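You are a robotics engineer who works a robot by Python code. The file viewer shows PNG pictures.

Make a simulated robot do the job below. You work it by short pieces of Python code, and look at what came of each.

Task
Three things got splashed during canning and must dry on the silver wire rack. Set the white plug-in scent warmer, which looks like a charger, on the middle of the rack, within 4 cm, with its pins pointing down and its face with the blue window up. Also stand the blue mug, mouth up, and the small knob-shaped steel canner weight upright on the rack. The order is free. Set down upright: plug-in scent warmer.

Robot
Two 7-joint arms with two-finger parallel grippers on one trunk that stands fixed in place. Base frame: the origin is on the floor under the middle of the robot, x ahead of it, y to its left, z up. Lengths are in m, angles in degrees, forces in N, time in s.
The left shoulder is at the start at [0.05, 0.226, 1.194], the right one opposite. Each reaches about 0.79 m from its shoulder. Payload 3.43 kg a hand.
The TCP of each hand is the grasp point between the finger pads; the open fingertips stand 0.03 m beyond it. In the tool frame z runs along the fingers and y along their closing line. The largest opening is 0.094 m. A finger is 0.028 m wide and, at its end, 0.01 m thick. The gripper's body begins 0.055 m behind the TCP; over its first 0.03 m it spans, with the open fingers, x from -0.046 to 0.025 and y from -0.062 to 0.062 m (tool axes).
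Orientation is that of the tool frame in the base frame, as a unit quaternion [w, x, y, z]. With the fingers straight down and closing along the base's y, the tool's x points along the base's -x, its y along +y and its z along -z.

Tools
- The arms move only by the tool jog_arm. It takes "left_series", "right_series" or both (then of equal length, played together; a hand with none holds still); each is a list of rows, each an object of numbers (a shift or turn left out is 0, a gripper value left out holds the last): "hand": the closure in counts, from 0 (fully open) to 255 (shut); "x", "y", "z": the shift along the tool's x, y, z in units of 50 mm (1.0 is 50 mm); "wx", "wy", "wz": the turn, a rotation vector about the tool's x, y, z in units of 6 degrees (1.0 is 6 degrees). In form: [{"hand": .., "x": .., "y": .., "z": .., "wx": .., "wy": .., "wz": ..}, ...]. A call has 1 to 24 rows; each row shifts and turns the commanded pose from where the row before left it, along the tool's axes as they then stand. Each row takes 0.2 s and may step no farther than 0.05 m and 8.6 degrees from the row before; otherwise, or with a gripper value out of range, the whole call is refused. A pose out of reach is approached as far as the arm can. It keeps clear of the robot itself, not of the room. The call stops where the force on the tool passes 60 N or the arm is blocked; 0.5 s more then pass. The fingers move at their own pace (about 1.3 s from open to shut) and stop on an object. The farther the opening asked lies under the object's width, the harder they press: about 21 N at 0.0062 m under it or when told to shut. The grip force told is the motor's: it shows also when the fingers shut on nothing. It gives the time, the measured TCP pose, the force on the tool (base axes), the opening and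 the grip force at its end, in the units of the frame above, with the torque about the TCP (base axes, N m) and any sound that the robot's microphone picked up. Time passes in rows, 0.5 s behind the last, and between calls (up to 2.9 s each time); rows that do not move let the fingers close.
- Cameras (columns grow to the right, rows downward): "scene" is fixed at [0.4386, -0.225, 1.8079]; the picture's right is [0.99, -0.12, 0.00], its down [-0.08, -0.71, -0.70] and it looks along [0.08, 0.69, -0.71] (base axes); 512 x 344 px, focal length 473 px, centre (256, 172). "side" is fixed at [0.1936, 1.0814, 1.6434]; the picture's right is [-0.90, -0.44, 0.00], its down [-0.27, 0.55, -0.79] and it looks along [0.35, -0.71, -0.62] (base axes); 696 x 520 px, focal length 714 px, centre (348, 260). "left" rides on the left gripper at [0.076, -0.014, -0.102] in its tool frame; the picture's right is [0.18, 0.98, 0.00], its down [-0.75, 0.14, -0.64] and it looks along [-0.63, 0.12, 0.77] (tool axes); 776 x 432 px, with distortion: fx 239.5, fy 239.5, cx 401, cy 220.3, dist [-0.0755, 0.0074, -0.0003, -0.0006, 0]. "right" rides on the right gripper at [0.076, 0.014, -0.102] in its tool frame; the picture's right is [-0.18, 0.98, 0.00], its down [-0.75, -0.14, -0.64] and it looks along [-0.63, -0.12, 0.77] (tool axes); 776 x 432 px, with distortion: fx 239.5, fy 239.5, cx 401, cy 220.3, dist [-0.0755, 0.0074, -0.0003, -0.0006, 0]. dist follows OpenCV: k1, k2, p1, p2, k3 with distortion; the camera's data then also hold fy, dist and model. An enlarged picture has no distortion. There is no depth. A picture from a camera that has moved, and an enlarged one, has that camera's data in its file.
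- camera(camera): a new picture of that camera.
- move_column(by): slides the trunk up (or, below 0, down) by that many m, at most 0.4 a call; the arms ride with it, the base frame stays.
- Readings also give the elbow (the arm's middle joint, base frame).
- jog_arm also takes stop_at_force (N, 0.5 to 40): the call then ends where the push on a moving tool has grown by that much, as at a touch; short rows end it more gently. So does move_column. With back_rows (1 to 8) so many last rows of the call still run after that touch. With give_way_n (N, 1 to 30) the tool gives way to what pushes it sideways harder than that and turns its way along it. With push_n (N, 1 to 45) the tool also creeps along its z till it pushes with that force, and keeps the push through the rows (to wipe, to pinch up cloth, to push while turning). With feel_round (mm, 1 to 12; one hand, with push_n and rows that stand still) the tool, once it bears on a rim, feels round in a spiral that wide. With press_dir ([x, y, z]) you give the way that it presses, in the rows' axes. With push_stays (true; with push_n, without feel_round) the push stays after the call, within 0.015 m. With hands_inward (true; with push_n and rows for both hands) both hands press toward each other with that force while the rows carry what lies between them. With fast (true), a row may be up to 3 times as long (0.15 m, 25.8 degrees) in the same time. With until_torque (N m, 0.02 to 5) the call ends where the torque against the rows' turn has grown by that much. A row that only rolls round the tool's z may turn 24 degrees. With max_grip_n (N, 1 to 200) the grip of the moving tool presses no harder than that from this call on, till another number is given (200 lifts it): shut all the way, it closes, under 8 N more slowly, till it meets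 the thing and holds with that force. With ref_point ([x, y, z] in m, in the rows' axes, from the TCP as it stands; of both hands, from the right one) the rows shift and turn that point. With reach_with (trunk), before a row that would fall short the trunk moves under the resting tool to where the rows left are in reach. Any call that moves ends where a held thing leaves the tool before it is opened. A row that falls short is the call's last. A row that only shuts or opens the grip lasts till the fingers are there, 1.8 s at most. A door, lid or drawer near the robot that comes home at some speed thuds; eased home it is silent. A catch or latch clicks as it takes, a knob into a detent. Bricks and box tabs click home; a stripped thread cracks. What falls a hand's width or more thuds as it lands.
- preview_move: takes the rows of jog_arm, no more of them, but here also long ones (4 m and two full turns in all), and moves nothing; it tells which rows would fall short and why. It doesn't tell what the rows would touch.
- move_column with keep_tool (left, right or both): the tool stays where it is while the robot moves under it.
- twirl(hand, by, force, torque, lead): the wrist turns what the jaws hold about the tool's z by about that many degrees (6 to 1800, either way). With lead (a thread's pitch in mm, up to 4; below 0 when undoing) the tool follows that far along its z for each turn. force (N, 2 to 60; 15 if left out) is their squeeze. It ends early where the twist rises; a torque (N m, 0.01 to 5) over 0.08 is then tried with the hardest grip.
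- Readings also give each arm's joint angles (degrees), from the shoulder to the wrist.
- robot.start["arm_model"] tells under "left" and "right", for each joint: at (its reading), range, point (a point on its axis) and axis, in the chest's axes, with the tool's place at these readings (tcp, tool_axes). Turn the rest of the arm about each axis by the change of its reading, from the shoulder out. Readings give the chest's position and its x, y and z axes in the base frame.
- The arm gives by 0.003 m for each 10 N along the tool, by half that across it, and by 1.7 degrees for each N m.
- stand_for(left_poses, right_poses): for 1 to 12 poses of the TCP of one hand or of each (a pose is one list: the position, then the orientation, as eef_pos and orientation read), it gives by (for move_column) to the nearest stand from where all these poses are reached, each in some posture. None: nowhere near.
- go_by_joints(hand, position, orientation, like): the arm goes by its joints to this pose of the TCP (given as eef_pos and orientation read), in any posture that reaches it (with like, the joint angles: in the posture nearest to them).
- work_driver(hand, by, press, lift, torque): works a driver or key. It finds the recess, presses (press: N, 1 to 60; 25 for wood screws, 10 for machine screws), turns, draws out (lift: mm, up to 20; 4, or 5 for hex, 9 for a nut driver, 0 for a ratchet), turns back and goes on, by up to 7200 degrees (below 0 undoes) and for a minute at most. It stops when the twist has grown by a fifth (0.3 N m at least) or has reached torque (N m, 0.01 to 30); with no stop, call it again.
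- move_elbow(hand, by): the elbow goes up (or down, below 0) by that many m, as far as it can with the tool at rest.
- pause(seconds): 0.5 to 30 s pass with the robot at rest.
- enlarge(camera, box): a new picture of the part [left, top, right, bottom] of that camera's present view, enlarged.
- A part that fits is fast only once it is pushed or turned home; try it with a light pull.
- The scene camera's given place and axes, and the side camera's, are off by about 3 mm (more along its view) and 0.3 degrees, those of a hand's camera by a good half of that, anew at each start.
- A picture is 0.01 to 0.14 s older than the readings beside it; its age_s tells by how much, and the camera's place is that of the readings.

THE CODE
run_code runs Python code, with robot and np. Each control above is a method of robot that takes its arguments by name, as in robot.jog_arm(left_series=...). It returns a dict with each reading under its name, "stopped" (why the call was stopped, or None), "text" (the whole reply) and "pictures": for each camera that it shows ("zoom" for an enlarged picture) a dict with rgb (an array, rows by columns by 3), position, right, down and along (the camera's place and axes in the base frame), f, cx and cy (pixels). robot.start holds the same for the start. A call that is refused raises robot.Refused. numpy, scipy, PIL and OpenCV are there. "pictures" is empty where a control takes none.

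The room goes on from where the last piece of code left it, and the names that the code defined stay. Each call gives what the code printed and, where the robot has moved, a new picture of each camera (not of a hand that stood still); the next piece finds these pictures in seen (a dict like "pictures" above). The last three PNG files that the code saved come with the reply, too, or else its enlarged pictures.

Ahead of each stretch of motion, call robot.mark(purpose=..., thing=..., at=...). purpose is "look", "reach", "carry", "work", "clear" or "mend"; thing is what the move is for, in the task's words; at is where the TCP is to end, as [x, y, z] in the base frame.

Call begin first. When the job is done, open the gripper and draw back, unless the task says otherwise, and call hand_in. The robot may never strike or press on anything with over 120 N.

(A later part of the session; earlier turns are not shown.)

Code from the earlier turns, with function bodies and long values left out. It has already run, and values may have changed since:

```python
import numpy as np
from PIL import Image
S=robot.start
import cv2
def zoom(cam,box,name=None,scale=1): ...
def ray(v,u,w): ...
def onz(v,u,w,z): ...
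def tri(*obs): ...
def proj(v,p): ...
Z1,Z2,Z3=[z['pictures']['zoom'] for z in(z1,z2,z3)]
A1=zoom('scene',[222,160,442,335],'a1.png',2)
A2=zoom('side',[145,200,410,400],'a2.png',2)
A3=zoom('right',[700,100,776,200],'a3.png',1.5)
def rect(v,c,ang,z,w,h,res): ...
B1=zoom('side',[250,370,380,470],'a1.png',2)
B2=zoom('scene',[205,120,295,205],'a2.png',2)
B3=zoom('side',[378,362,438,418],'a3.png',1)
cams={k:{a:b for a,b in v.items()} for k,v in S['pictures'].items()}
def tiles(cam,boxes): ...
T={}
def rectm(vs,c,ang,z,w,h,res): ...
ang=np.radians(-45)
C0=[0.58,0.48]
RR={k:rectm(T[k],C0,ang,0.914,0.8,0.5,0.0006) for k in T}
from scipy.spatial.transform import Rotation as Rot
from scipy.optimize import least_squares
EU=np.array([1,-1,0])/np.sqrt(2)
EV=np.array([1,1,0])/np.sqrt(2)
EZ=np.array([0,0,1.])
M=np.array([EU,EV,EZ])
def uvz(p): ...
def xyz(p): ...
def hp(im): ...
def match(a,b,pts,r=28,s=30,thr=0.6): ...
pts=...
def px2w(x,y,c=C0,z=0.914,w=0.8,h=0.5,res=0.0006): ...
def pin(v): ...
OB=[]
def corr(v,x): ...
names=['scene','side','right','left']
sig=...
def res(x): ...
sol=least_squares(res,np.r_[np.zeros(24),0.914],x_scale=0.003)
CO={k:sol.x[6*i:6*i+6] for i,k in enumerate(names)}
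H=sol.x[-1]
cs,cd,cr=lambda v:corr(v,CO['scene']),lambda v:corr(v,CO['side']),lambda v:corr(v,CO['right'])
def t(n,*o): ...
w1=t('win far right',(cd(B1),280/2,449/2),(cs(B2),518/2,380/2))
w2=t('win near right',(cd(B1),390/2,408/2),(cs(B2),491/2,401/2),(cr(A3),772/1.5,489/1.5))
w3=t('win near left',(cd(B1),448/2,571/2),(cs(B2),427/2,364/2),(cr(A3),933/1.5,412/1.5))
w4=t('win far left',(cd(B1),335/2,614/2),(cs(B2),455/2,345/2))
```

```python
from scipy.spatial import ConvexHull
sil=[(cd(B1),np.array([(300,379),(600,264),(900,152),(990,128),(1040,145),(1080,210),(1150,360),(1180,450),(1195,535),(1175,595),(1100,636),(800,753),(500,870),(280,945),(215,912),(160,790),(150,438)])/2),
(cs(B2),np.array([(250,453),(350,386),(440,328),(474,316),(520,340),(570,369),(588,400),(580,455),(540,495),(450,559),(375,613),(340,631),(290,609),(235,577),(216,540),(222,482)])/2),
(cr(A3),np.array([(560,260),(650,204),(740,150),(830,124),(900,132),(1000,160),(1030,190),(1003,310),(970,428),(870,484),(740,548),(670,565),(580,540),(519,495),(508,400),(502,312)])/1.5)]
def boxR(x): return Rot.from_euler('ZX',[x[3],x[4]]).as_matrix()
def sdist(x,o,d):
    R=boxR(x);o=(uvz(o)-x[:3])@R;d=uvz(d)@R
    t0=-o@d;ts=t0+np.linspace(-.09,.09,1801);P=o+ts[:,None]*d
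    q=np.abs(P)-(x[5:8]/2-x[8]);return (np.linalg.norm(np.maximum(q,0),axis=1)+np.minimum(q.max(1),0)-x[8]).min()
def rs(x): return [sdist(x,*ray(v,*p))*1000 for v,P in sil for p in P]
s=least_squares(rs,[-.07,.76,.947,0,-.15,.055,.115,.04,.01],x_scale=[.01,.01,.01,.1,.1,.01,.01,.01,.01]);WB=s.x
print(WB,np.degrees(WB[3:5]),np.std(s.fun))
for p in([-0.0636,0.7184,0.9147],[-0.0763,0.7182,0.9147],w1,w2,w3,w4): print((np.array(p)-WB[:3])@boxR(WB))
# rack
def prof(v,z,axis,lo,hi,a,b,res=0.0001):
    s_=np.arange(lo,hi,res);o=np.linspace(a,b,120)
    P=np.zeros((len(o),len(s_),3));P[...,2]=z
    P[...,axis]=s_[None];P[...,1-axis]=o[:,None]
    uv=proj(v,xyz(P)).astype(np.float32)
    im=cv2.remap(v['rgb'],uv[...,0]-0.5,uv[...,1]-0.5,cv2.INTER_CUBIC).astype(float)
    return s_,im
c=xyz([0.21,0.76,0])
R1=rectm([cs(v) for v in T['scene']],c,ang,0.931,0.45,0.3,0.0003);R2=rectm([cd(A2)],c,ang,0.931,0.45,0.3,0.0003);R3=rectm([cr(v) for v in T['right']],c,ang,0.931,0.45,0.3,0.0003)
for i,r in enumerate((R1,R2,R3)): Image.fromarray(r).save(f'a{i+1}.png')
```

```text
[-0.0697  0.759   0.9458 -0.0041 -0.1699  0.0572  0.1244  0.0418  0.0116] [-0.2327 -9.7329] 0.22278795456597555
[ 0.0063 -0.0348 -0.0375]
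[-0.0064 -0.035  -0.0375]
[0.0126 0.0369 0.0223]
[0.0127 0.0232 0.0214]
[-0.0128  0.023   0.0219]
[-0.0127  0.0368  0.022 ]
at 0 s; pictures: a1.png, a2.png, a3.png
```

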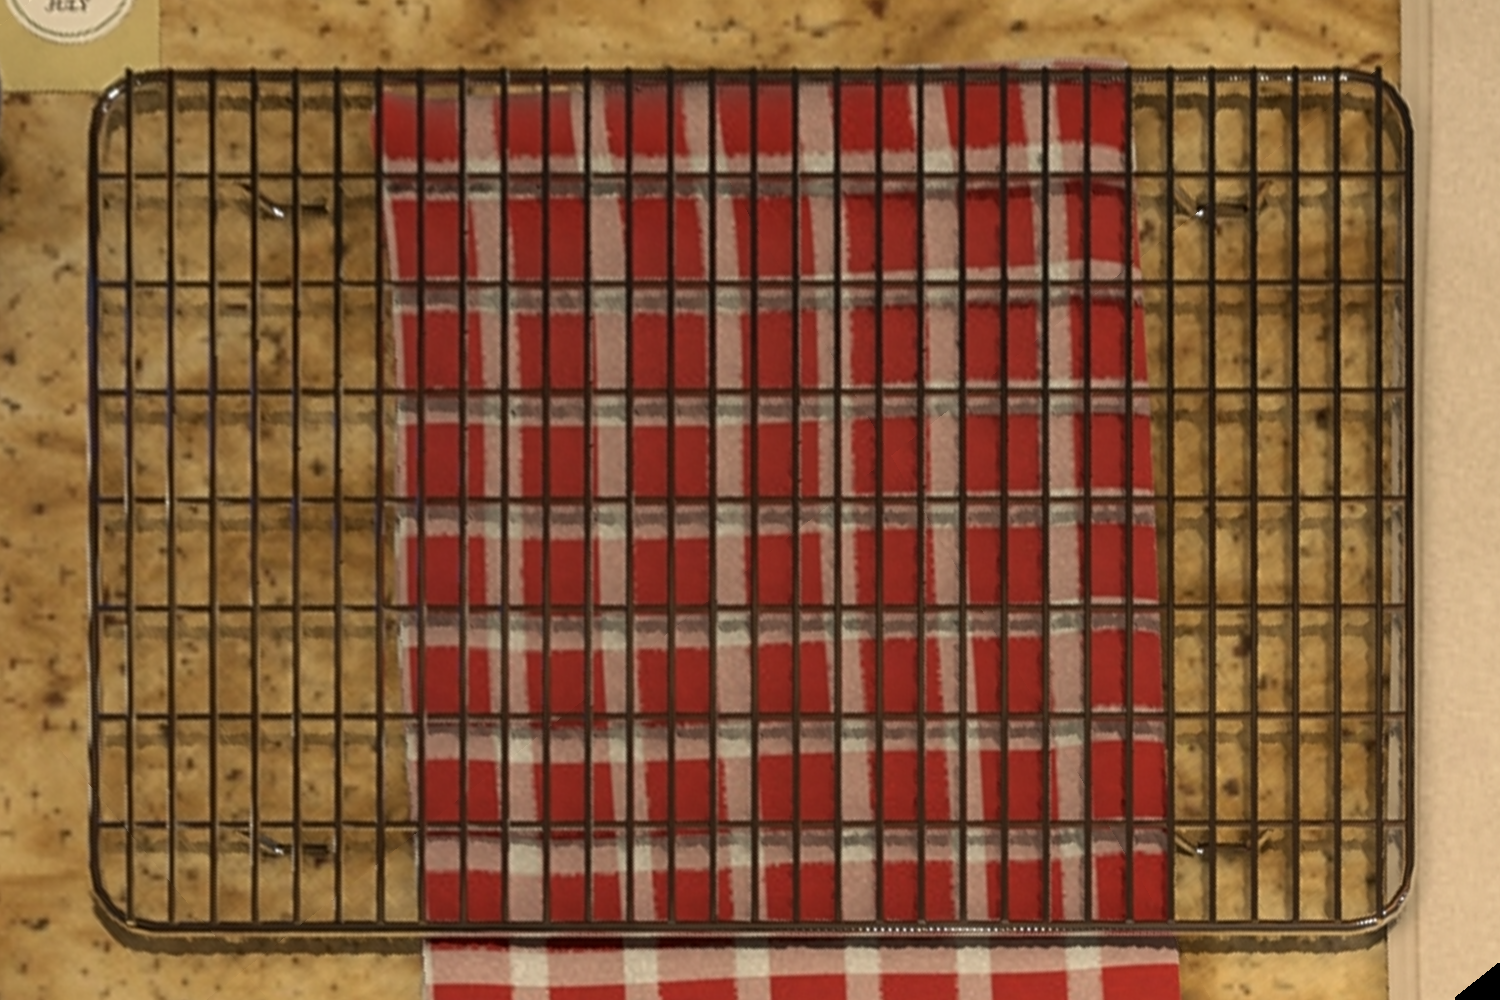

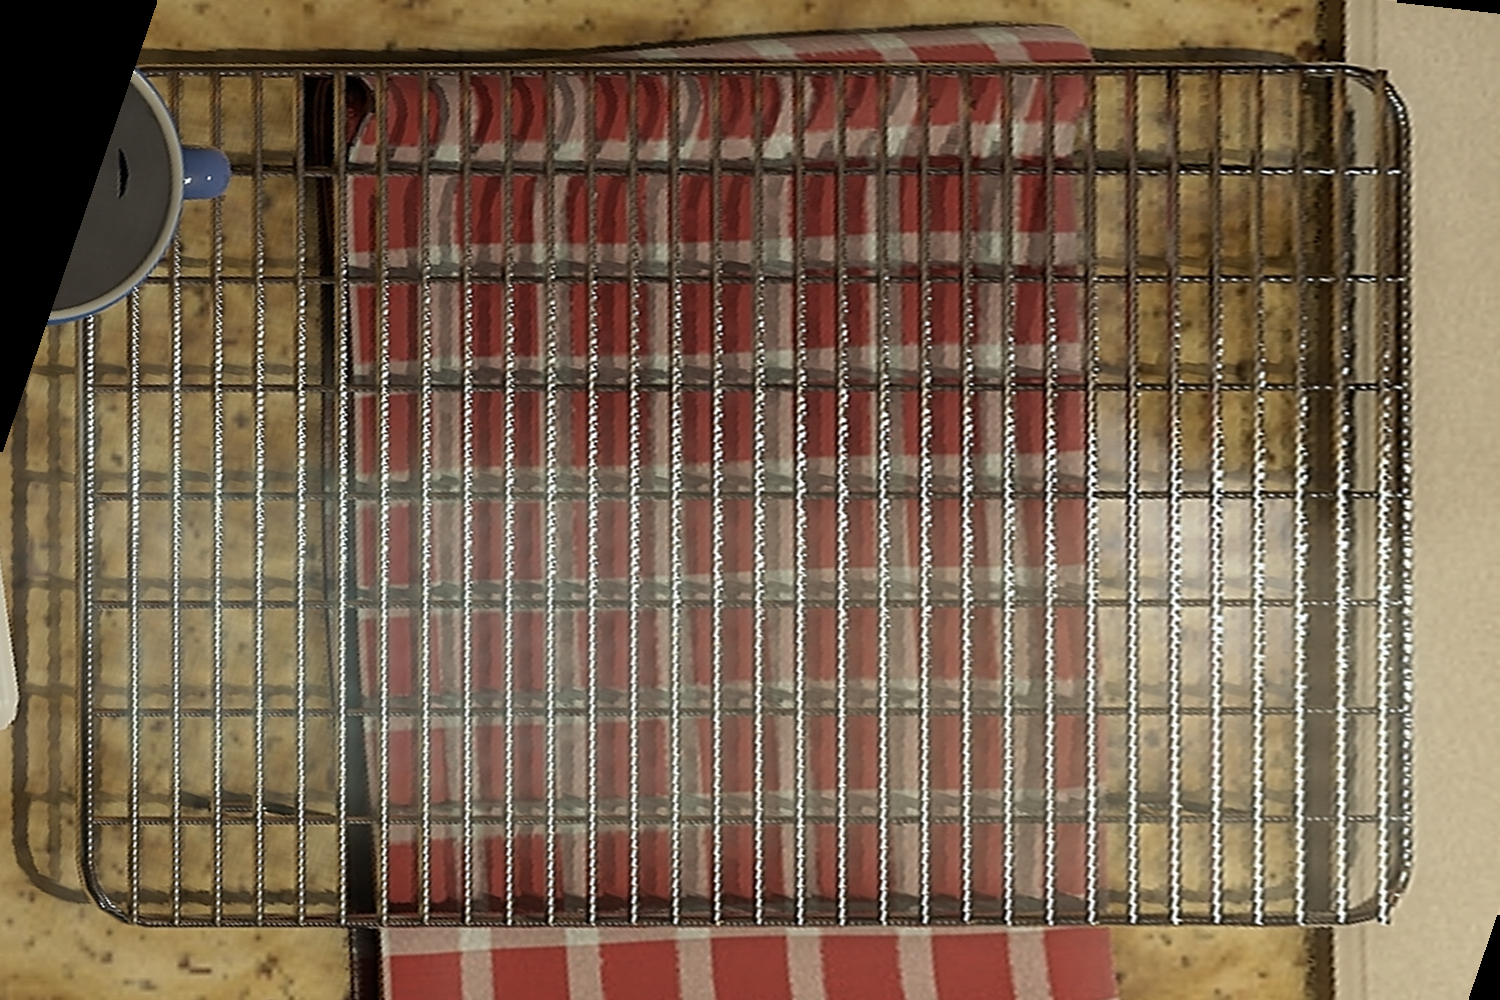

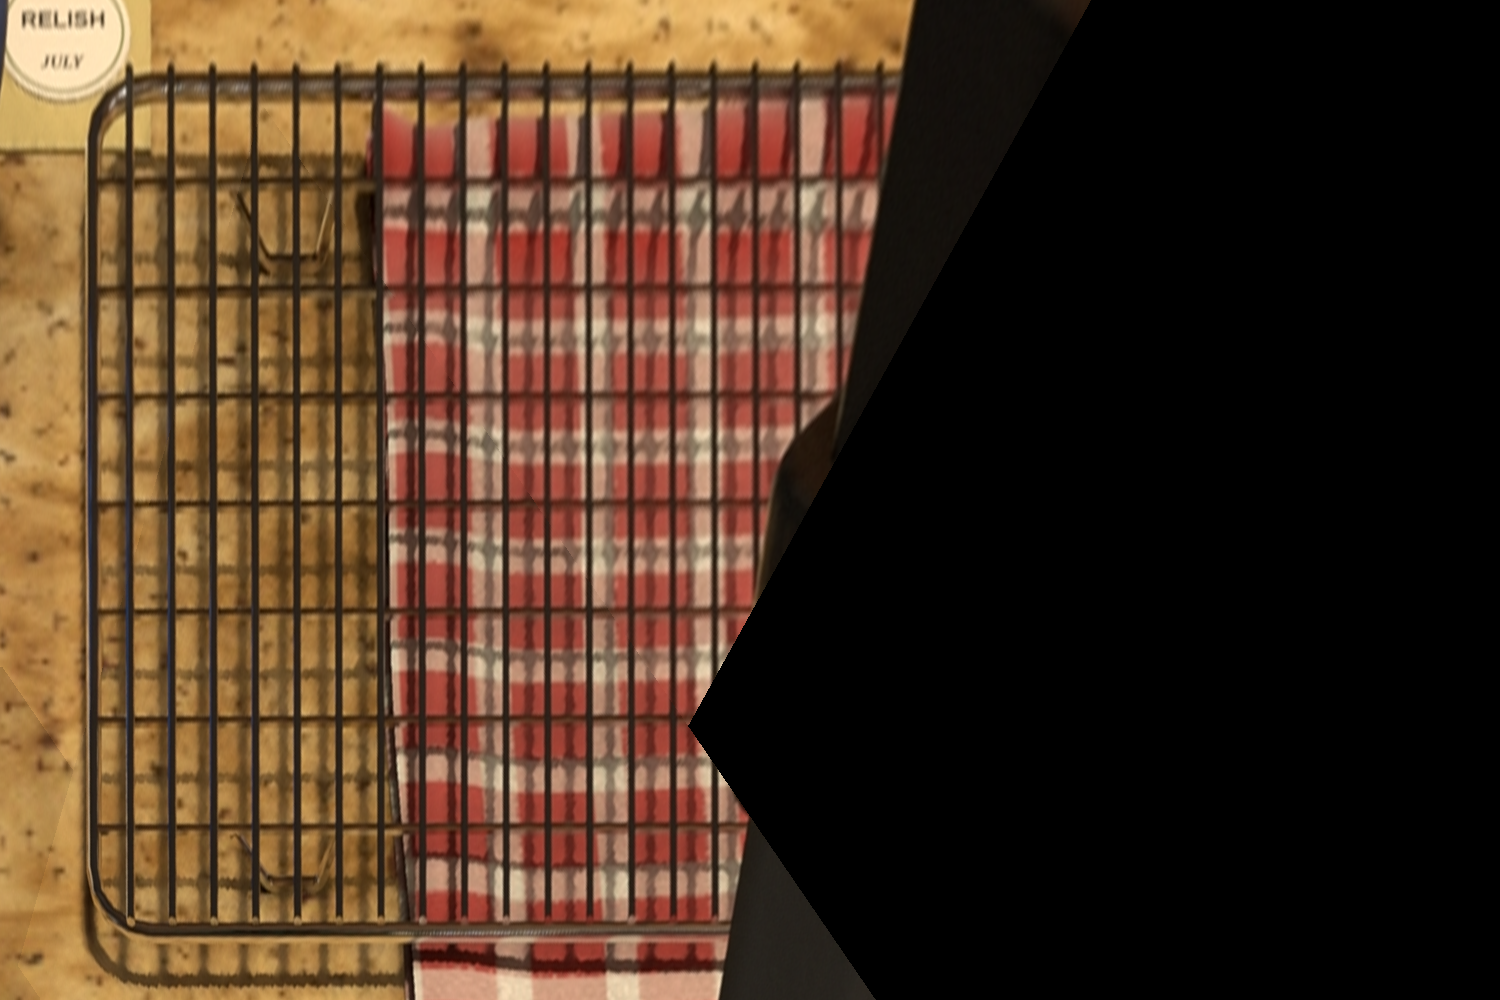

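```python
# mug rim circle
rim=[(cs(B2),np.array([(604,57),(478,143),(730,140),(515,84),(690,78)])/2),(cd(Z2),np.array([(43,248),(140,168),(225,222),(75,190),(195,181)]))]
for v,P in rim: print([round(float(np.linalg.norm(uvz(onz(v,*p,1.008))[:2]-[-0.0728,0.8623])),4) for p in P])
def axd(v,p,c):
    o,d=ray(v,*p);o,d=uvz(o),uvz(d);t_=((np.array(c)-o[:2])@d[:2])/(d[:2]@d[:2]);q=o+t_*d;return round(float(np.linalg.norm(q[:2]-c)),4),round(float(q[2]),4)
mc=[-0.0728,0.8623]
print('mug wall',[axd(cs(B2),np.array(p)/2,mc) for p in[(479,200),(482,300),(726,190),(717,320)]],[axd(cd(Z2),p,mc) for p in[(52,300),(70,370),(229,260),(234,350)]])
print('handle outer',[uvz(onz(cs(B2),800/2,310/2,z)) for z in (0.955,0.965,0.975)],[uvz(onz(cd(Z2),112,153,z)) for z in (0.97,0.98,0.99)])
kc=[-0.0492,0.6207]
print('knob',[axd(cd(B3),p,kc) for p in[(255,160),(427,160),(256,190),(280,245),(388,245),(200,280),(465,290),(199,335),(461,340)]])
g1=zoom('side',[560,230,696,450],'a1.png',1.5)
g2=zoom('scene',[0,20,150,165],'a2.png',2)
g3=zoom('left',[200,120,600,320],'a3.png',1.5)
def Rt(tilt,az=0):
    # tool tilted by tilt toward azimuth az (from +v toward +u); camera on the near side
    t_,a=np.radians([tilt,az]);h=np.array([np.sin(a),np.cos(a),0])
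    z=h*np.sin(t_)-EZ*np.cos(t_);x=-h*np.cos(t_)-EZ*np.sin(t_);y=np.cross(z,x)
    return Rot.from_matrix(np.array([xyz(x),xyz(y),xyz(z)]).T)
def q4(R): q=R.as_quat();return [q[3],*q[:3]]
def pose(p,R): return [float(a) for a in[*xyz(p),*q4(R)]]
PS=[pose([-.07,.75,.961],Rt(25)),pose([.212,.735,.969],Rt(35)),pose([-.081,.85,.99],Rt(50,35)),pose([.077,.80,1.01],Rt(50,45)),pose([-.049,.62,.95],Rt(10,0)),pose([.075,.68,.97],Rt(10,20))]
print(robot.stand_for(left_poses=PS)['text'])
```

```text
[0.0406, 0.0394, 0.0397, 0.0391, 0.0412]
[0.0396, 0.0416, 0.0405, 0.0417, 0.0409]
mug wall [(0.0394, 0.9839), (0.039, 0.9397), (0.039, 0.9896), (0.038, 0.9319)] [(0.0396, 0.9819), (0.0383, 0.9304), (0.0402, 0.9844), (0.0376, 0.919)]
handle outer [array([-0.0101,  0.8849,  0.955 ]), array([-0.0044,  0.8763,  0.965 ]), array([0.0012, 0.8677, 0.975 ])] [array([0.017 , 0.8597, 0.97  ]), array([0.0075, 0.8603, 0.98  ]), array([-0.0021,  0.8609,  0.99  ])]
knob [(0.012, 0.9492), (0.0119, 0.9523), (0.0116, 0.943), (0.0078, 0.932), (0.0074, 0.9341), (0.0188, 0.9236), (0.0188, 0.9267), (0.0185, 0.9119), (0.0189, 0.9161)]
by: 0.0
at 0 s; pictures: scene, side, a1.png, a2.png, a3.png
```

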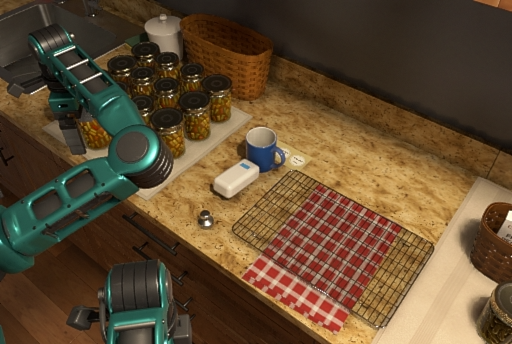

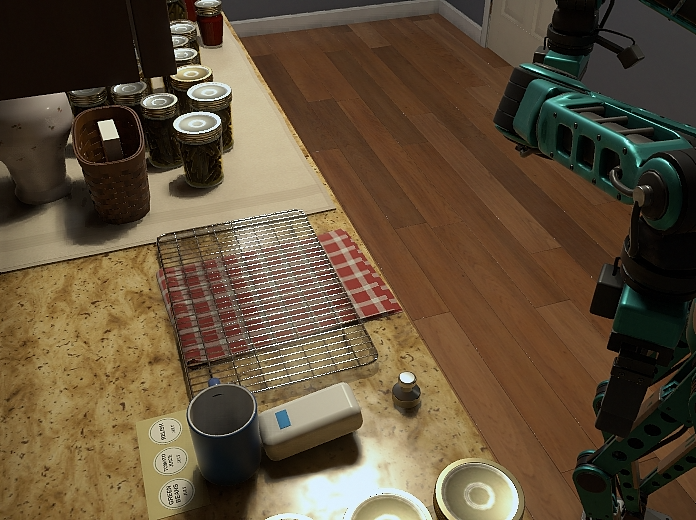

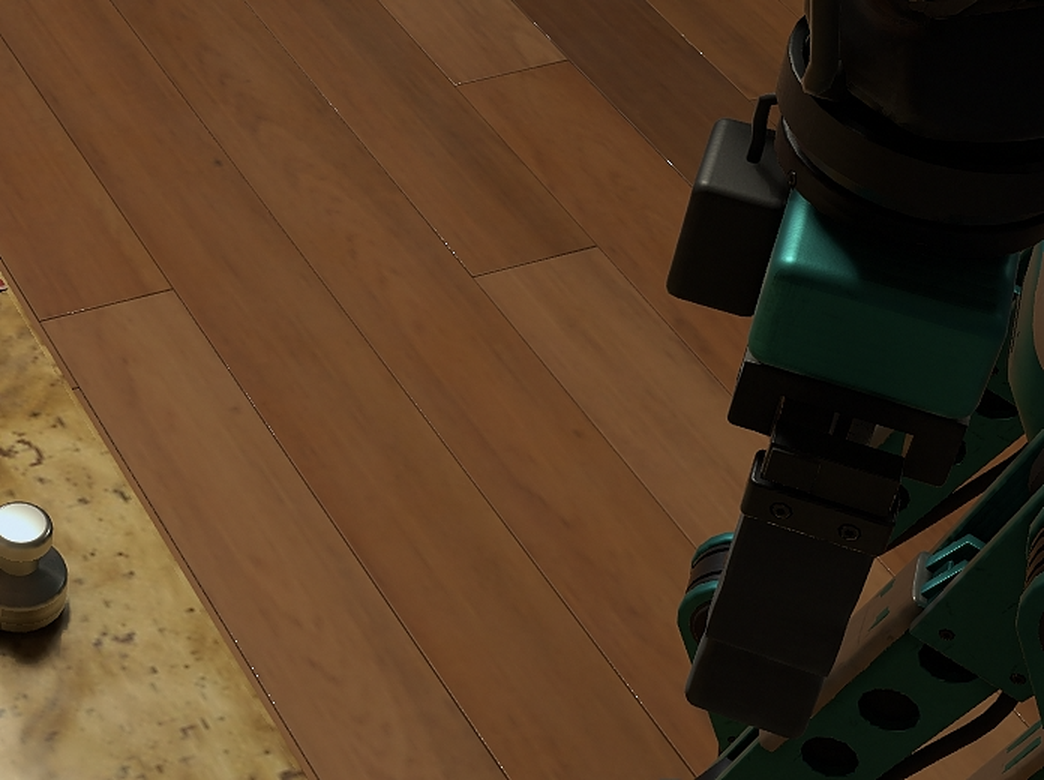

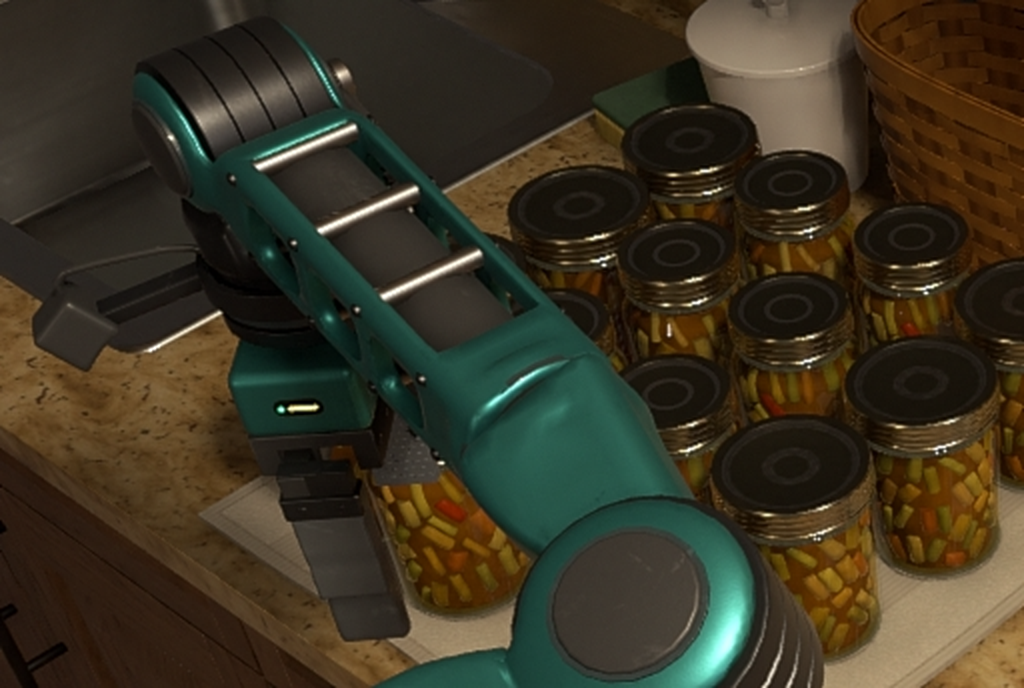

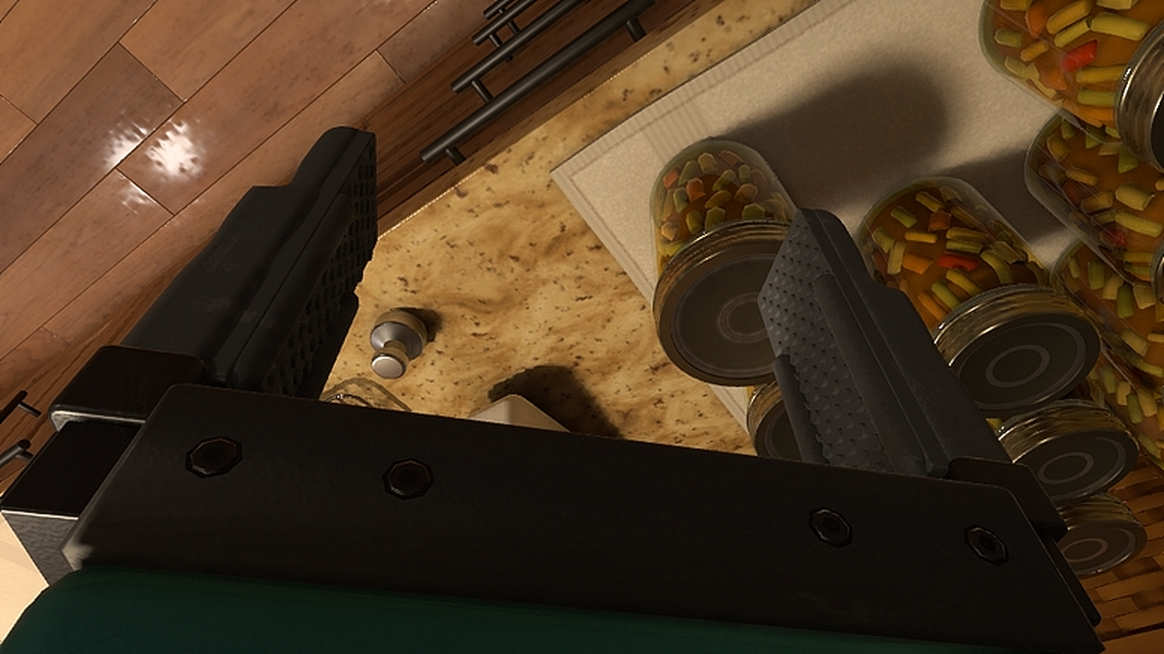

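```python
from scipy.interpolate import PchipInterpolator
last=dict(S)
def cur(r=None):
    r=r or last;q=r['left_orientation'];return uvz(r['left_eef_pos']),Rot.from_quat([*q[1:],q[0]])
def cnt(w): return float(np.clip(255*(1-w/0.094),0,255))
def torows(P,Rs,hands=None):
    rows=[]
    for i in range(1,len(P)):
        d=Rs[i-1].inv().apply(xyz(np.array(P[i])-P[i-1]))/0.05;w=np.degrees((Rs[i-1].inv()*Rs[i]).as_rotvec())/6
        r=dict(zip(['x','y','z','wx','wy','wz'],map(float,[*d,*w])))
        if hands is not None and hands[i] is not None: r['hand']=hands[i]
        rows.append(r)
    return rows
def path(keys,n,ease=0.75):
    P=np.array([k[0] for k in keys],float);R0=keys[0][1];W=np.array([(k[1]*R0.inv()).as_rotvec() for k in keys])
    d=np.maximum(np.linalg.norm(np.diff(P,axis=0),axis=1),np.linalg.norm(np.diff(W,axis=0),axis=1)*0.3)
    s_=np.r_[0,np.cumsum(d)]/d.sum();t_=np.linspace(0,1,n+1);e=(1-ease)*t_+ease*(3*t_**2-2*t_**3)
    X=PchipInterpolator(s_,np.c_[P,W])(e)
    return X[:,:3],[Rot.from_rotvec(w)*R0 for w in X[:,3:]]
def show(r):
    p,R=cur(r);z=uvz(R.apply([0,0,1]));y=uvz(R.apply([0,1,0]))
    print('t',r['time'],'stop',r['stopped'],'uvz',p,'tilt %.2f az %.2f roll %.2f'%(np.degrees(np.arccos(-z[2])),np.degrees(np.arctan2(y[1],-y[0])),np.degrees(np.arcsin(y[2]))))
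    print('\n'.join(l for l in r['text'].split('\n') if not l.startswith(('right','chest axes','time'))))
def jog(rows,**k):
    global last
    r=robot.jog_arm(left_series=rows,**k);last=r;show(r);return r
K=[cur(),([-.07,.715,1.04],Rt(25)),([-.07,.75,.961],Rt(25)),([-.06,.74,1.03],Rt(30)),([.212,.735,1.02],Rt(35)),([.212,.735,.969],Rt(35)),([.212,.70,1.05],Rt(35)),([-.11,.81,1.08],Rt(50,35)),([-.081,.85,.99],Rt(50,35)),([-.081,.85,1.05],Rt(50,35)),([.077,.80,1.01],Rt(50,45)),([.03,.75,1.08],Rt(50,45)),([-.049,.62,.95],Rt(10,0)),([.075,.68,.97],Rt(10,20))]
r=robot.preview_move(left_series=torows([k[0] for k in K],[k[1] for k in K]));print(r['text'])
print('jar', t('jar lid',(cs(g2),791/2,466/2),(cd(cams['side']),478,496)))
print([uvz(onz(cs(g2),x/2,y/2,1.04)) for x,y in[(921,384),(1030,300)]])
```

```text
left hand would fall short: row 4, 5, 6, 7 (row 4: the arm would meet the other arm; short by 0.099 m and 2.0 degrees; another posture of the arm reaches the last pose; with reach_with the robot looks for a place from which the rows are in reach)
jar lid [0.2917 0.6855 1.0679] [-0.2785  0.691   1.0679] [0.0365, 0.0365]
jar [-0.2785  0.691   1.0679]
[array([-0.2794,  0.8374,  1.04  ]), array([-0.285,  0.935,  1.04 ])]
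at 0 s; pictures: scene, side
```

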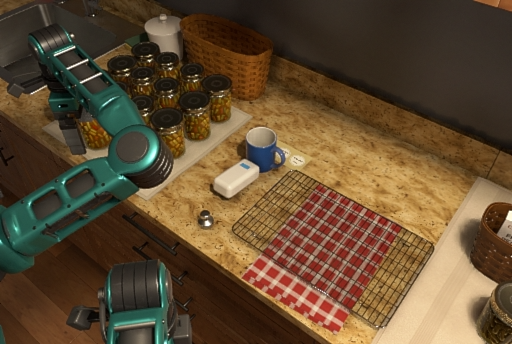

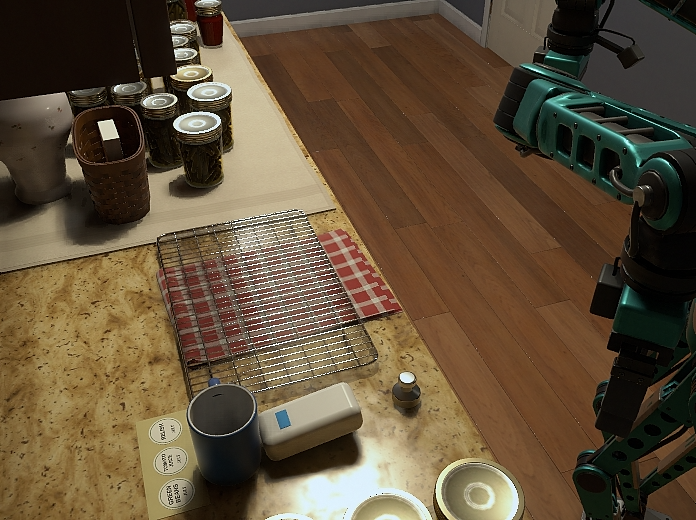

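```python
L=torows([k[0] for k in K],[k[1] for k in K])
for dy in(-0.08,-0.12,-0.16):
    Rr=[{'y':dy/0.05}]+[{'x':0.0} for _ in L[1:]]
    print(dy,robot.preview_move(left_series=L,right_series=Rr)['text'])
print('jar', t('jar lid',(cs(g2),791/2,466/2),(cd(cams['side']),388,526)))
# towel height
R1=rectm([cs(v) for v in T['scene']],xyz([.2,.6,0]),ang,0.918,0.3,0.12,0.0003);R2=rectm([cd(A2)],xyz([.2,.6,0]),ang,0.918,0.3,0.12,0.0003)
Image.fromarray(np.vstack([R1,R2])).save('a1.png')
g=zoom('side',[290,295,410,350],'a2.png',2)
```

```text
-0.08 left hand would fall short: row 4, 5, 6 (row 4: joint 7 at its end (1 is at the shoulder); short by 0.077 m and 2.0 degrees; another posture of the arm reaches the last pose; with reach_with the robot looks for a place from which the rows are in reach)
-0.12 left hand would fall short: row 4, 5, 6 (row 4: joint 7 at its end (1 is at the shoulder); short by 0.077 m and 2.0 degrees; another posture of the arm reaches the last pose; with reach_with the robot looks for a place from which the rows are in reach)
-0.16 left hand would fall short: row 4, 5, 6 (row 4: joint 7 at its end (1 is at the shoulder); short by 0.077 m and 2.0 degrees; another posture of the arm reaches the last pose; with reach_with the robot looks for a place from which the rows are in reach)
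jar lid [0.3238 0.7281 1.0382] [-0.2859  0.7438  1.0382] [0.0005, 0.0005]
jar [-0.2859  0.7438  1.0382]
at 0 s; pictures: scene, side, a1.png, a2.png
```

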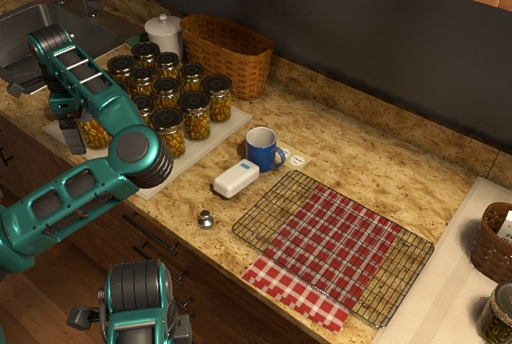

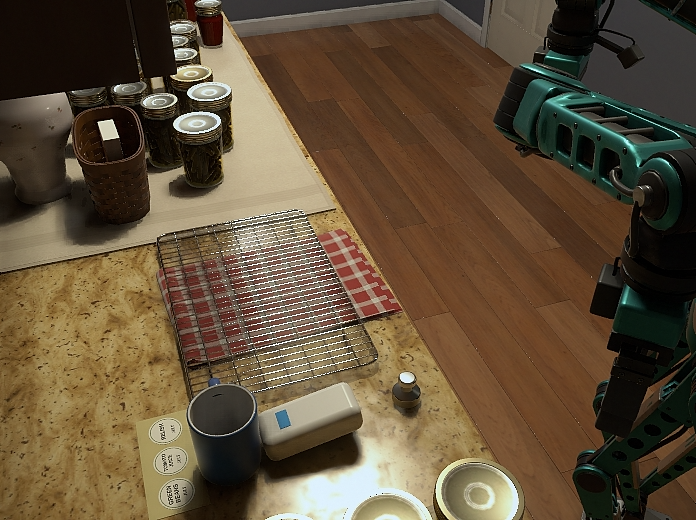

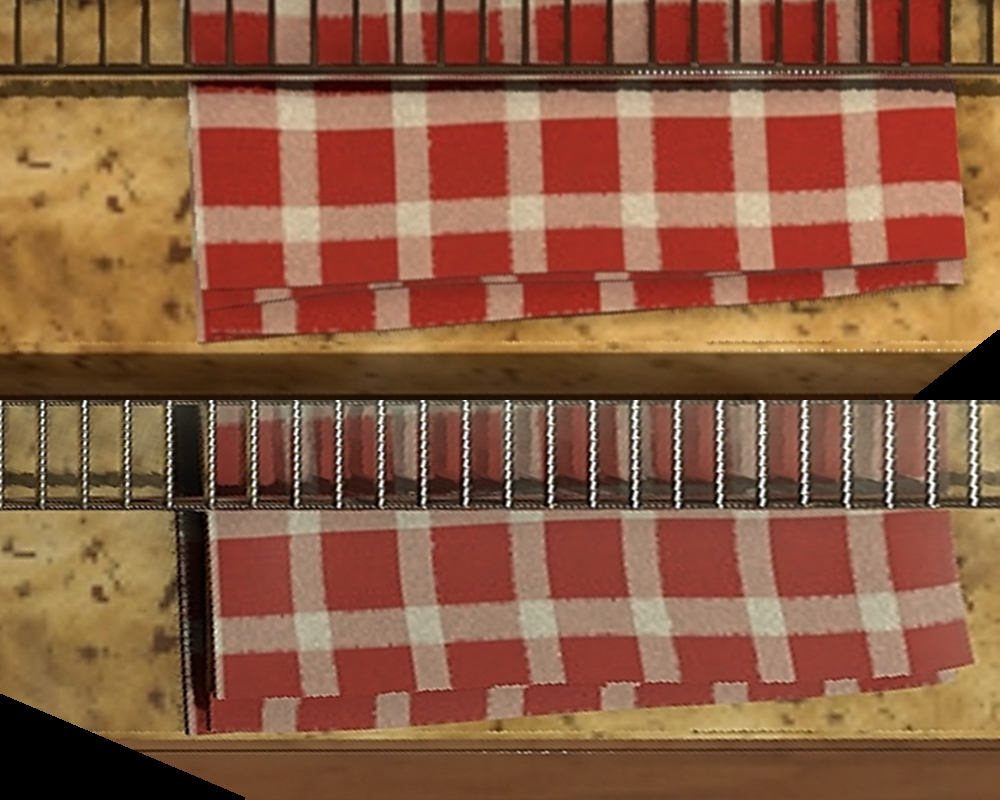

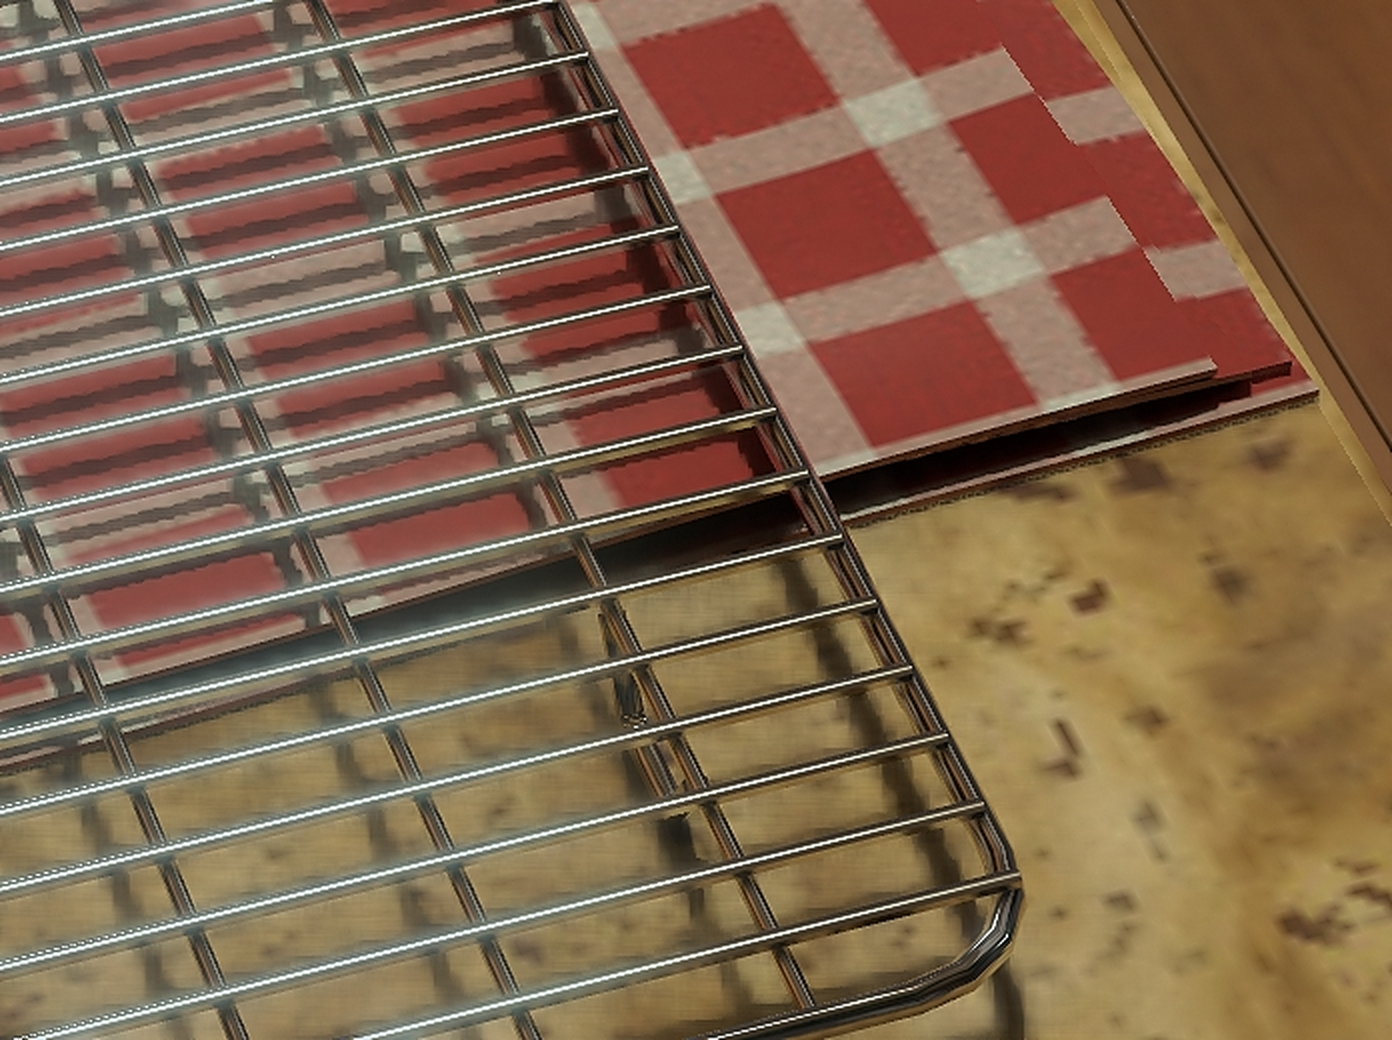

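```python
AM=S['arm_model']['left'];CH=np.array(S['chest position'])
def fk(q):
    T_=np.eye(4);pts=[]
    for a,p,ax,qq in zip(AM['at'],AM['point'],AM['axis'],q):
        pts.append(T_[:3,:3]@p+T_[:3,3]+CH)
        R=Rot.from_rotvec(np.array(ax)/np.linalg.norm(ax)*np.radians(qq-a)).as_matrix();A=np.eye(4);A[:3,:3]=R;A[:3,3]=p-R@np.array(p);T_=T_@A
    return T_[:3,:3]@AM['tcp']+T_[:3,3]+CH,Rot.from_matrix(T_[:3,:3]@np.array(AM['tool_axes']).T),np.array(pts)
def ik(p,R,q0):
    q0=np.array(q0,float)
    def f(q):
        a,b,_=fk(q);return np.r_[(a-xyz(p))*1000,(b*R.inv()).as_rotvec()*300,(q-q0)*0.02]
    return least_squares(f,q0).x
def route(K,q=None):
    q=np.array(last['left_joint angles']) if q is None else q
    for a,b in zip(K[:-1],K[1:]):
        P,Rs=path([a,b],8,0)
        for p,R in zip(P,Rs): q=ik(p,R,q)
        print(np.array(b[0]),q.round(0),'elbow',fk(q)[2][3].round(3))
route(K)
FL=Rot.from_euler('z',180,degrees=True)
def Ru(t_,az=0): return Rt(t_,az)*FL
K2=[K[0]]+[(p,R*FL) for p,R in K[1:]]
print();route(K2)
L=torows([k[0] for k in K2],[k[1] for k in K2])
for dy in(0,-0.08,-0.12):
    Rr=[{'y':dy/0.05}]+[{'x':0.0} for _ in L[1:]]
    print(dy,robot.preview_move(left_series=L,right_series=Rr)['text'])
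```

```text
[-0.07   0.715  1.04 ] [ 90.  -7.  87.  92. 106.  74. 138.] elbow [0.354 0.208 1.195]
[-0.07   0.75   0.961] [ 82.  -1.  92.  81. 112.  66. 142.] elbow [0.351 0.238 1.154]
[-0.06  0.74  1.03] [ 88.  -7.  88.  89. 111.  68. 140.] elbow [0.354 0.21  1.184]
[0.212 0.735 1.02 ] [ 83. -20.  79.  56.  94.  59. 192.] elbow [0.34  0.141 1.162]
[0.212 0.735 0.969] [ 78. -19.  80.  54.  95.  54. 194.] elbow [0.338 0.145 1.138]
[0.212 0.7   1.05 ] [ 85. -28.  79.  67.  93.  62. 187.] elbow [0.327 0.101 1.174]
[-0.11  0.81  1.08] [ 89.  17.  87.  74. 142.  85.  98.] elbow [0.335 0.331 1.188]
[-0.081  0.85   0.99 ] [ 80.  21.  94.  57. 147.  70. 100.] elbow [0.323 0.35  1.144]
[-0.081  0.85   1.05 ] [ 86.  20.  89.  60. 143.  74. 103.] elbow [0.328 0.347 1.174]
[0.077 0.8   1.01 ] [ 83.  -0.  91.  69. 145.  71. 101.] elbow [0.351 0.245 1.155]
[0.03 0.75 1.08] [ 89.  -5.  87.  89. 141.  87.  96.] elbow [0.354 0.219 1.189]
[-0.049  0.62   0.95 ] [ 79. -17.  89. 103. 107.  83. 138.] elbow [0.341 0.158 1.139]
[0.075 0.68  0.97 ] [ 82. -15.  85.  77. 104.  83. 143.] elbow [0.346 0.165 1.156]

[-0.07   0.715  1.04 ] [ 88.  -7.  85.  92. 108.  76. -41.] elbow [0.353 0.208 1.187]
[-0.07   0.75   0.961] [ 81.  -1.  90.  80. 114.  68. -38.] elbow [0.35  0.238 1.147]
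[-0.06  0.74  1.03] [ 86.  -7.  86.  89. 112.  70. -40.] elbow [0.353 0.211 1.177]
[0.212 0.735 1.02 ] [ 82. -20.  77.  56.  95.  60.  12.] elbow [0.34  0.142 1.158]
[0.212 0.735 0.969] [ 77. -19.  78.  54.  96.  55.  14.] elbow [0.337 0.146 1.134]
[0.212 0.7   1.05 ] [ 84. -28.  76.  67.  95.  63.   7.] elbow [0.327 0.102 1.169]
[-0.11  0.81  1.08] [ 87.  17.  86.  74. 143.  86. -81.] elbow [0.335 0.332 1.182]
[-0.081  0.85   0.99 ] [ 79.  20.  93.  57. 149.  70. -79.] elbow [0.322 0.35  1.139]
[-0.081  0.85   1.05 ] [ 85.  20.  88.  60. 144.  75. -76.] elbow [0.327 0.347 1.169]
[0.077 0.8   1.01 ] [ 81.  -0.  90.  69. 147.  72. -78.] elbow [0.35  0.245 1.149]
[0.03 0.75 1.08] [ 87.  -5.  85.  89. 142.  88. -83.] elbow [0.354 0.22  1.181]
[-0.049  0.62   0.95 ] [ 78. -17.  87. 103. 108.  84. -41.] elbow [0.34  0.158 1.131]
[0.075 0.68  0.97 ] [ 81. -15.  83.  77. 105.  84. -36.] elbow [0.345 0.166 1.149]
0 left hand would fall short: row 6 (row 6: the arm would meet the other arm; short by 0.02 m and 0.0 degrees; another posture of the arm reaches the last pose; with reach_with the robot looks for a place from which the rows are in reach)
-0.08 every row is in reach
-0.12 every row is in reach
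at 0 s; pictures: scene, side
```

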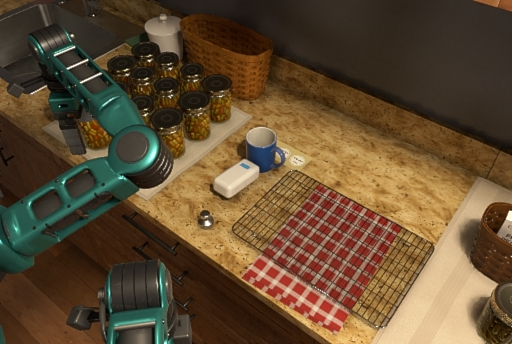

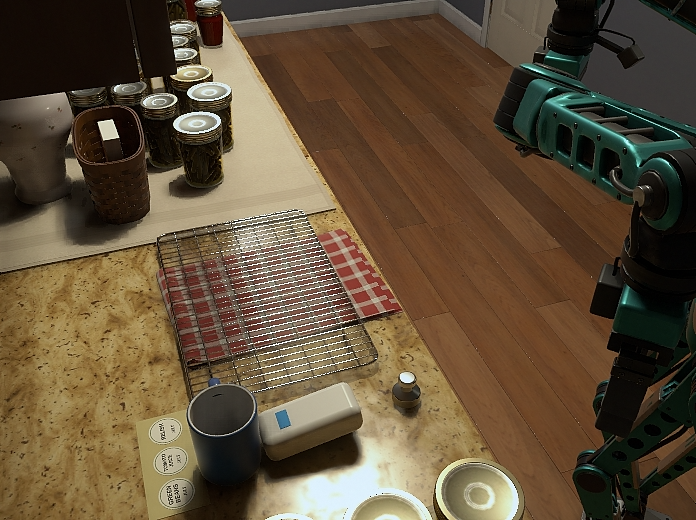

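```python
GW=WB[:3]+boxR(WB)@np.array([0,-0.012,0.0165]);print(GW)
RG=Ru(24,0.2)
pre=GW+np.array([0,-0.018,0.062])
p0,R0=cur()
P,Rs=path([(p0,R0),(pre,RG)],24,0.7)
P2,_=path([(p0,R0),([-.13,.64,1.12],R0),(pre,R0)],24,0.8)
L=torows(P2,Rs,[cnt(0.086)]*25)
e=np.linspace(0,1,25);e=3*e**2-2*e**3
Rr=[{'y':float(-0.10*d/0.05)} for d in np.diff(e)]
print(max(np.linalg.norm([r['wx'],r['wy'],r['wz']])*6 for r in L))
pv=robot.preview_move(left_series=L,right_series=Rr)['text'];print(pv)
if pv.startswith('every'):
    robot.mark(purpose='reach',thing='plug-in scent warmer',at=xyz(GW).tolist())
    r=jog(L,right_series=Rr)
```

```text
[-0.0697  0.75    0.9641]
7.655424108680268
every row is in reach
t 5.3 stop None uvz [-0.0689  0.7318  1.0248] tilt 23.92 az -179.32 roll 0.02
left_eef_pos: [0.4687, 0.5662, 1.0248]
left_orientation: [-0.078, 0.906, 0.369, 0.192]
left_wrist_force: [-0.3, 0.2, 0.1]
left_torque: [0.01, -0.02, -0.03]
left_gripper_width: 0.086
left_finger_force: 0.0
left_joint angles: [90.3, -4.2, 89.7, 86.5, 104.9, 71.7, -40.3]
left_elbow: [0.3537, 0.2221, 1.1965]
left joints allow a turn about the tool's z of: [160.0, -210.0]
trunk travel left (down, up): [-0.221, 0.045]
chest position: [-0.0001, -0.0, 1.1942]
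at 5 s; pictures: scene, right, left, side
```

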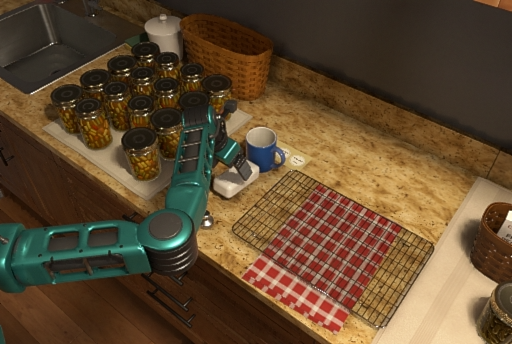

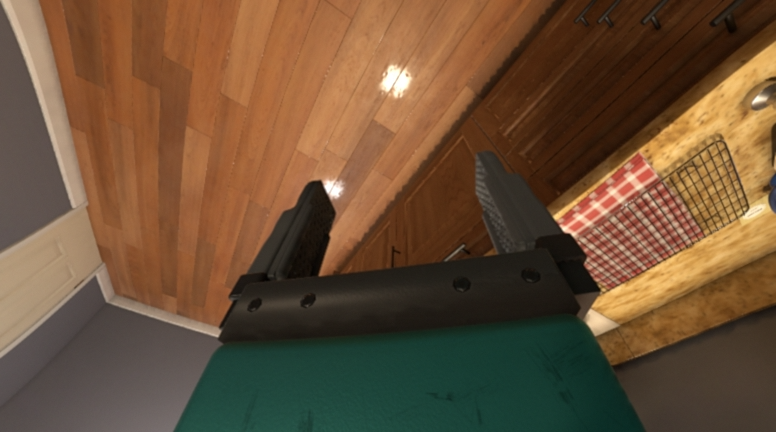

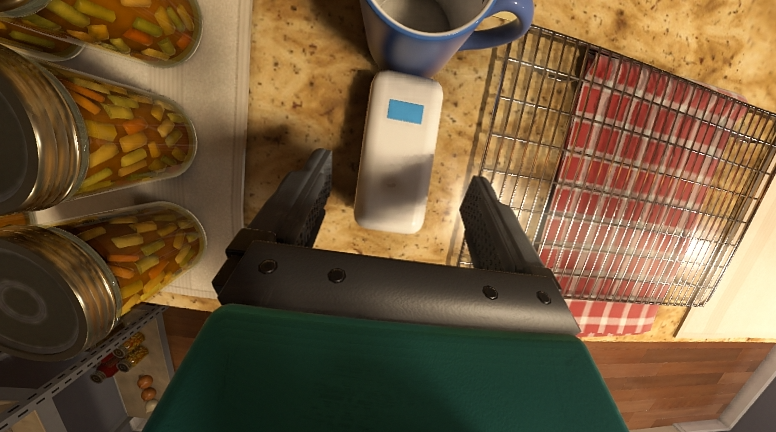

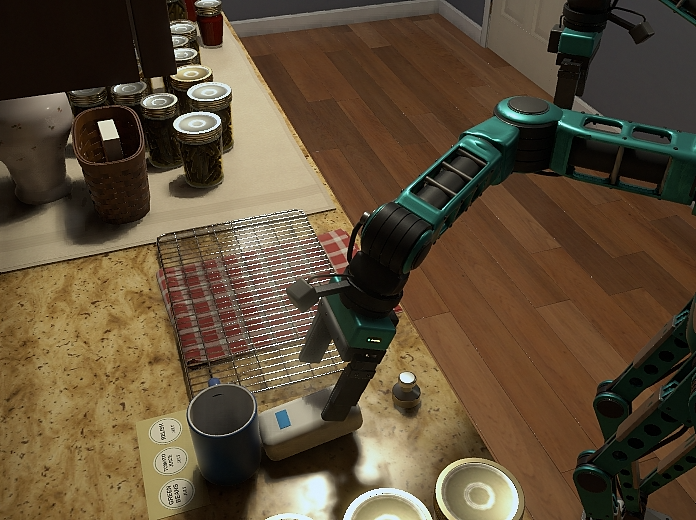

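```python
views={'scene':('scene',cams['scene']),'side':('side',cams['side']),'right':('right',cams['right']),'left':('left',cams['left'])}
def addview(name,v,tl,pts=pts):
    views[name]=('left',v)
    im=rectm(tl,C0,ang,0.914,0.8,0.5,0.0006)
    m=match(RR['scene'],im,pts)
    d=m[:,2:4]-m[:,:2];ok=np.linalg.norm(d-np.median(d,0),axis=1)<7;m=m[ok]
    print(name,len(m),np.median(d,0))
    for r in m: OB.append(('scene',proj(pin(cams['scene']),px2w(*r[:2])),name,proj(pin(v),px2w(*r[2:4]))))
L1=dict(seen['left']);TL1=tiles('left',[[230,0,560,184],[230,120,560,304],[446,0,776,184]])
addview('L1',L1,TL1)
def bundle():
    global CO,H
    def res(x):
        off={k:x[6*i:6*i+6] for i,k in enumerate(names)}
        c_={n:corr(pin(v),off[k]) for n,(k,v) in views.items()}
        r=[(onz(c_[a],*p,x[-1])-onz(c_[b],*q,x[-1]))[:2]/0.0006 for a,p,b,q in OB]
        return np.concatenate(r+[x[6*i:6*i+6]/sig[k] for i,k in enumerate(names)])
    sol=least_squares(res,np.r_[np.zeros(24),0.914],x_scale=0.003)
    print(sol.x[:24].reshape(4,6),sol.x[-1],np.sqrt(np.mean(sol.fun[:-24]**2))*0.6,np.sqrt(np.diag(np.linalg.inv(sol.jac.T@sol.jac)))[-1])
    CO={k:sol.x[6*i:6*i+6] for i,k in enumerate(names)};H=sol.x[-1]
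bundle()
cl=lambda v:corr(v,CO['left'])
sil=[(c_(v),s_[1]) for c_,v,s_ in zip((cd,cs,cr),(B1,B2,A3),sil)]
s=least_squares(rs,WB,x_scale=[.01,.01,.01,.1,.1,.01,.01,.01,.01]);WB=s.x;print(WB,np.degrees(WB[3:5]),np.std(s.fun))
KT=t('knob top',(cs(Z1),141,283),(cd(B3),339,143),(cr(A3),517/1.5,102/1.5))
MC=t('mug rim c',(cs(B2),604/2,138/2),(cd(Z2),134,237))
def draw(v,polys,name,scale=2):
    im=cv2.resize(v['rgb'],None,fx=scale,fy=scale,interpolation=cv2.INTER_CUBIC)
    for P,c_ in polys:
        cv2.polylines(im,[np.round((proj(v,xyz(P))*scale-.5)*16).astype(np.int32)],False,c_,1,cv2.LINE_AA,4)
    Image.fromarray(im).save(name)
def fingers(r=None):
    r=r or last;p,R=cur(r);w=r['left_gripper_width']/2
    return [(p+uvz(R.apply([[.014,s_*w,-.02],[.014,s_*w,.03],[-.014,s_*w,.03],[-.014,s_*w,-.02]])),(0,255,0)) for s_ in(1,-1)]+[(p+uvz(R.apply([[.014,s_*w,.03],[.014,s_*(w+.01),.03],[-.014,s_*(w+.01),.03],[-.014,s_*w,.03]])),(0,255,0)) for s_ in(1,-1)]
draw(cd(zoom('side',[250,320,400,470])),fingers(),'a1.png')
draw(cl(zoom('left',[280,60,540,250])),fingers(),'a2.png')
```

```text
L1 24 [14.7304 16.6777]
[[ 0.0014  0.0035 -0.0025 -0.0035 -0.0008 -0.0027]
 [-0.0008 -0.0021  0.0016  0.0007  0.0024  0.0004]
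 [ 0.001  -0.0004 -0.0015  0.0038 -0.0025  0.0009]
 [-0.0004 -0.0008 -0.0004  0.0017  0.0004 -0.003 ]] 0.9150568648259663 0.19317441722089976 0.001701874175825084
[-0.0698  0.7583  0.9461 -0.0045 -0.1695  0.0572  0.1243  0.0418  0.0116] [-0.2563 -9.713 ] 0.2217166447165495
knob top [0.4035 0.4733 0.9541] [-0.0493  0.62    0.9541] [0.0005, 0.0006, 0.0003]
mug rim c [0.5577 0.6607 1.0095] [-0.0728  0.8615  1.0095] [0.0002, 0.0002]
at 5 s; pictures: a1.png, a2.png
```

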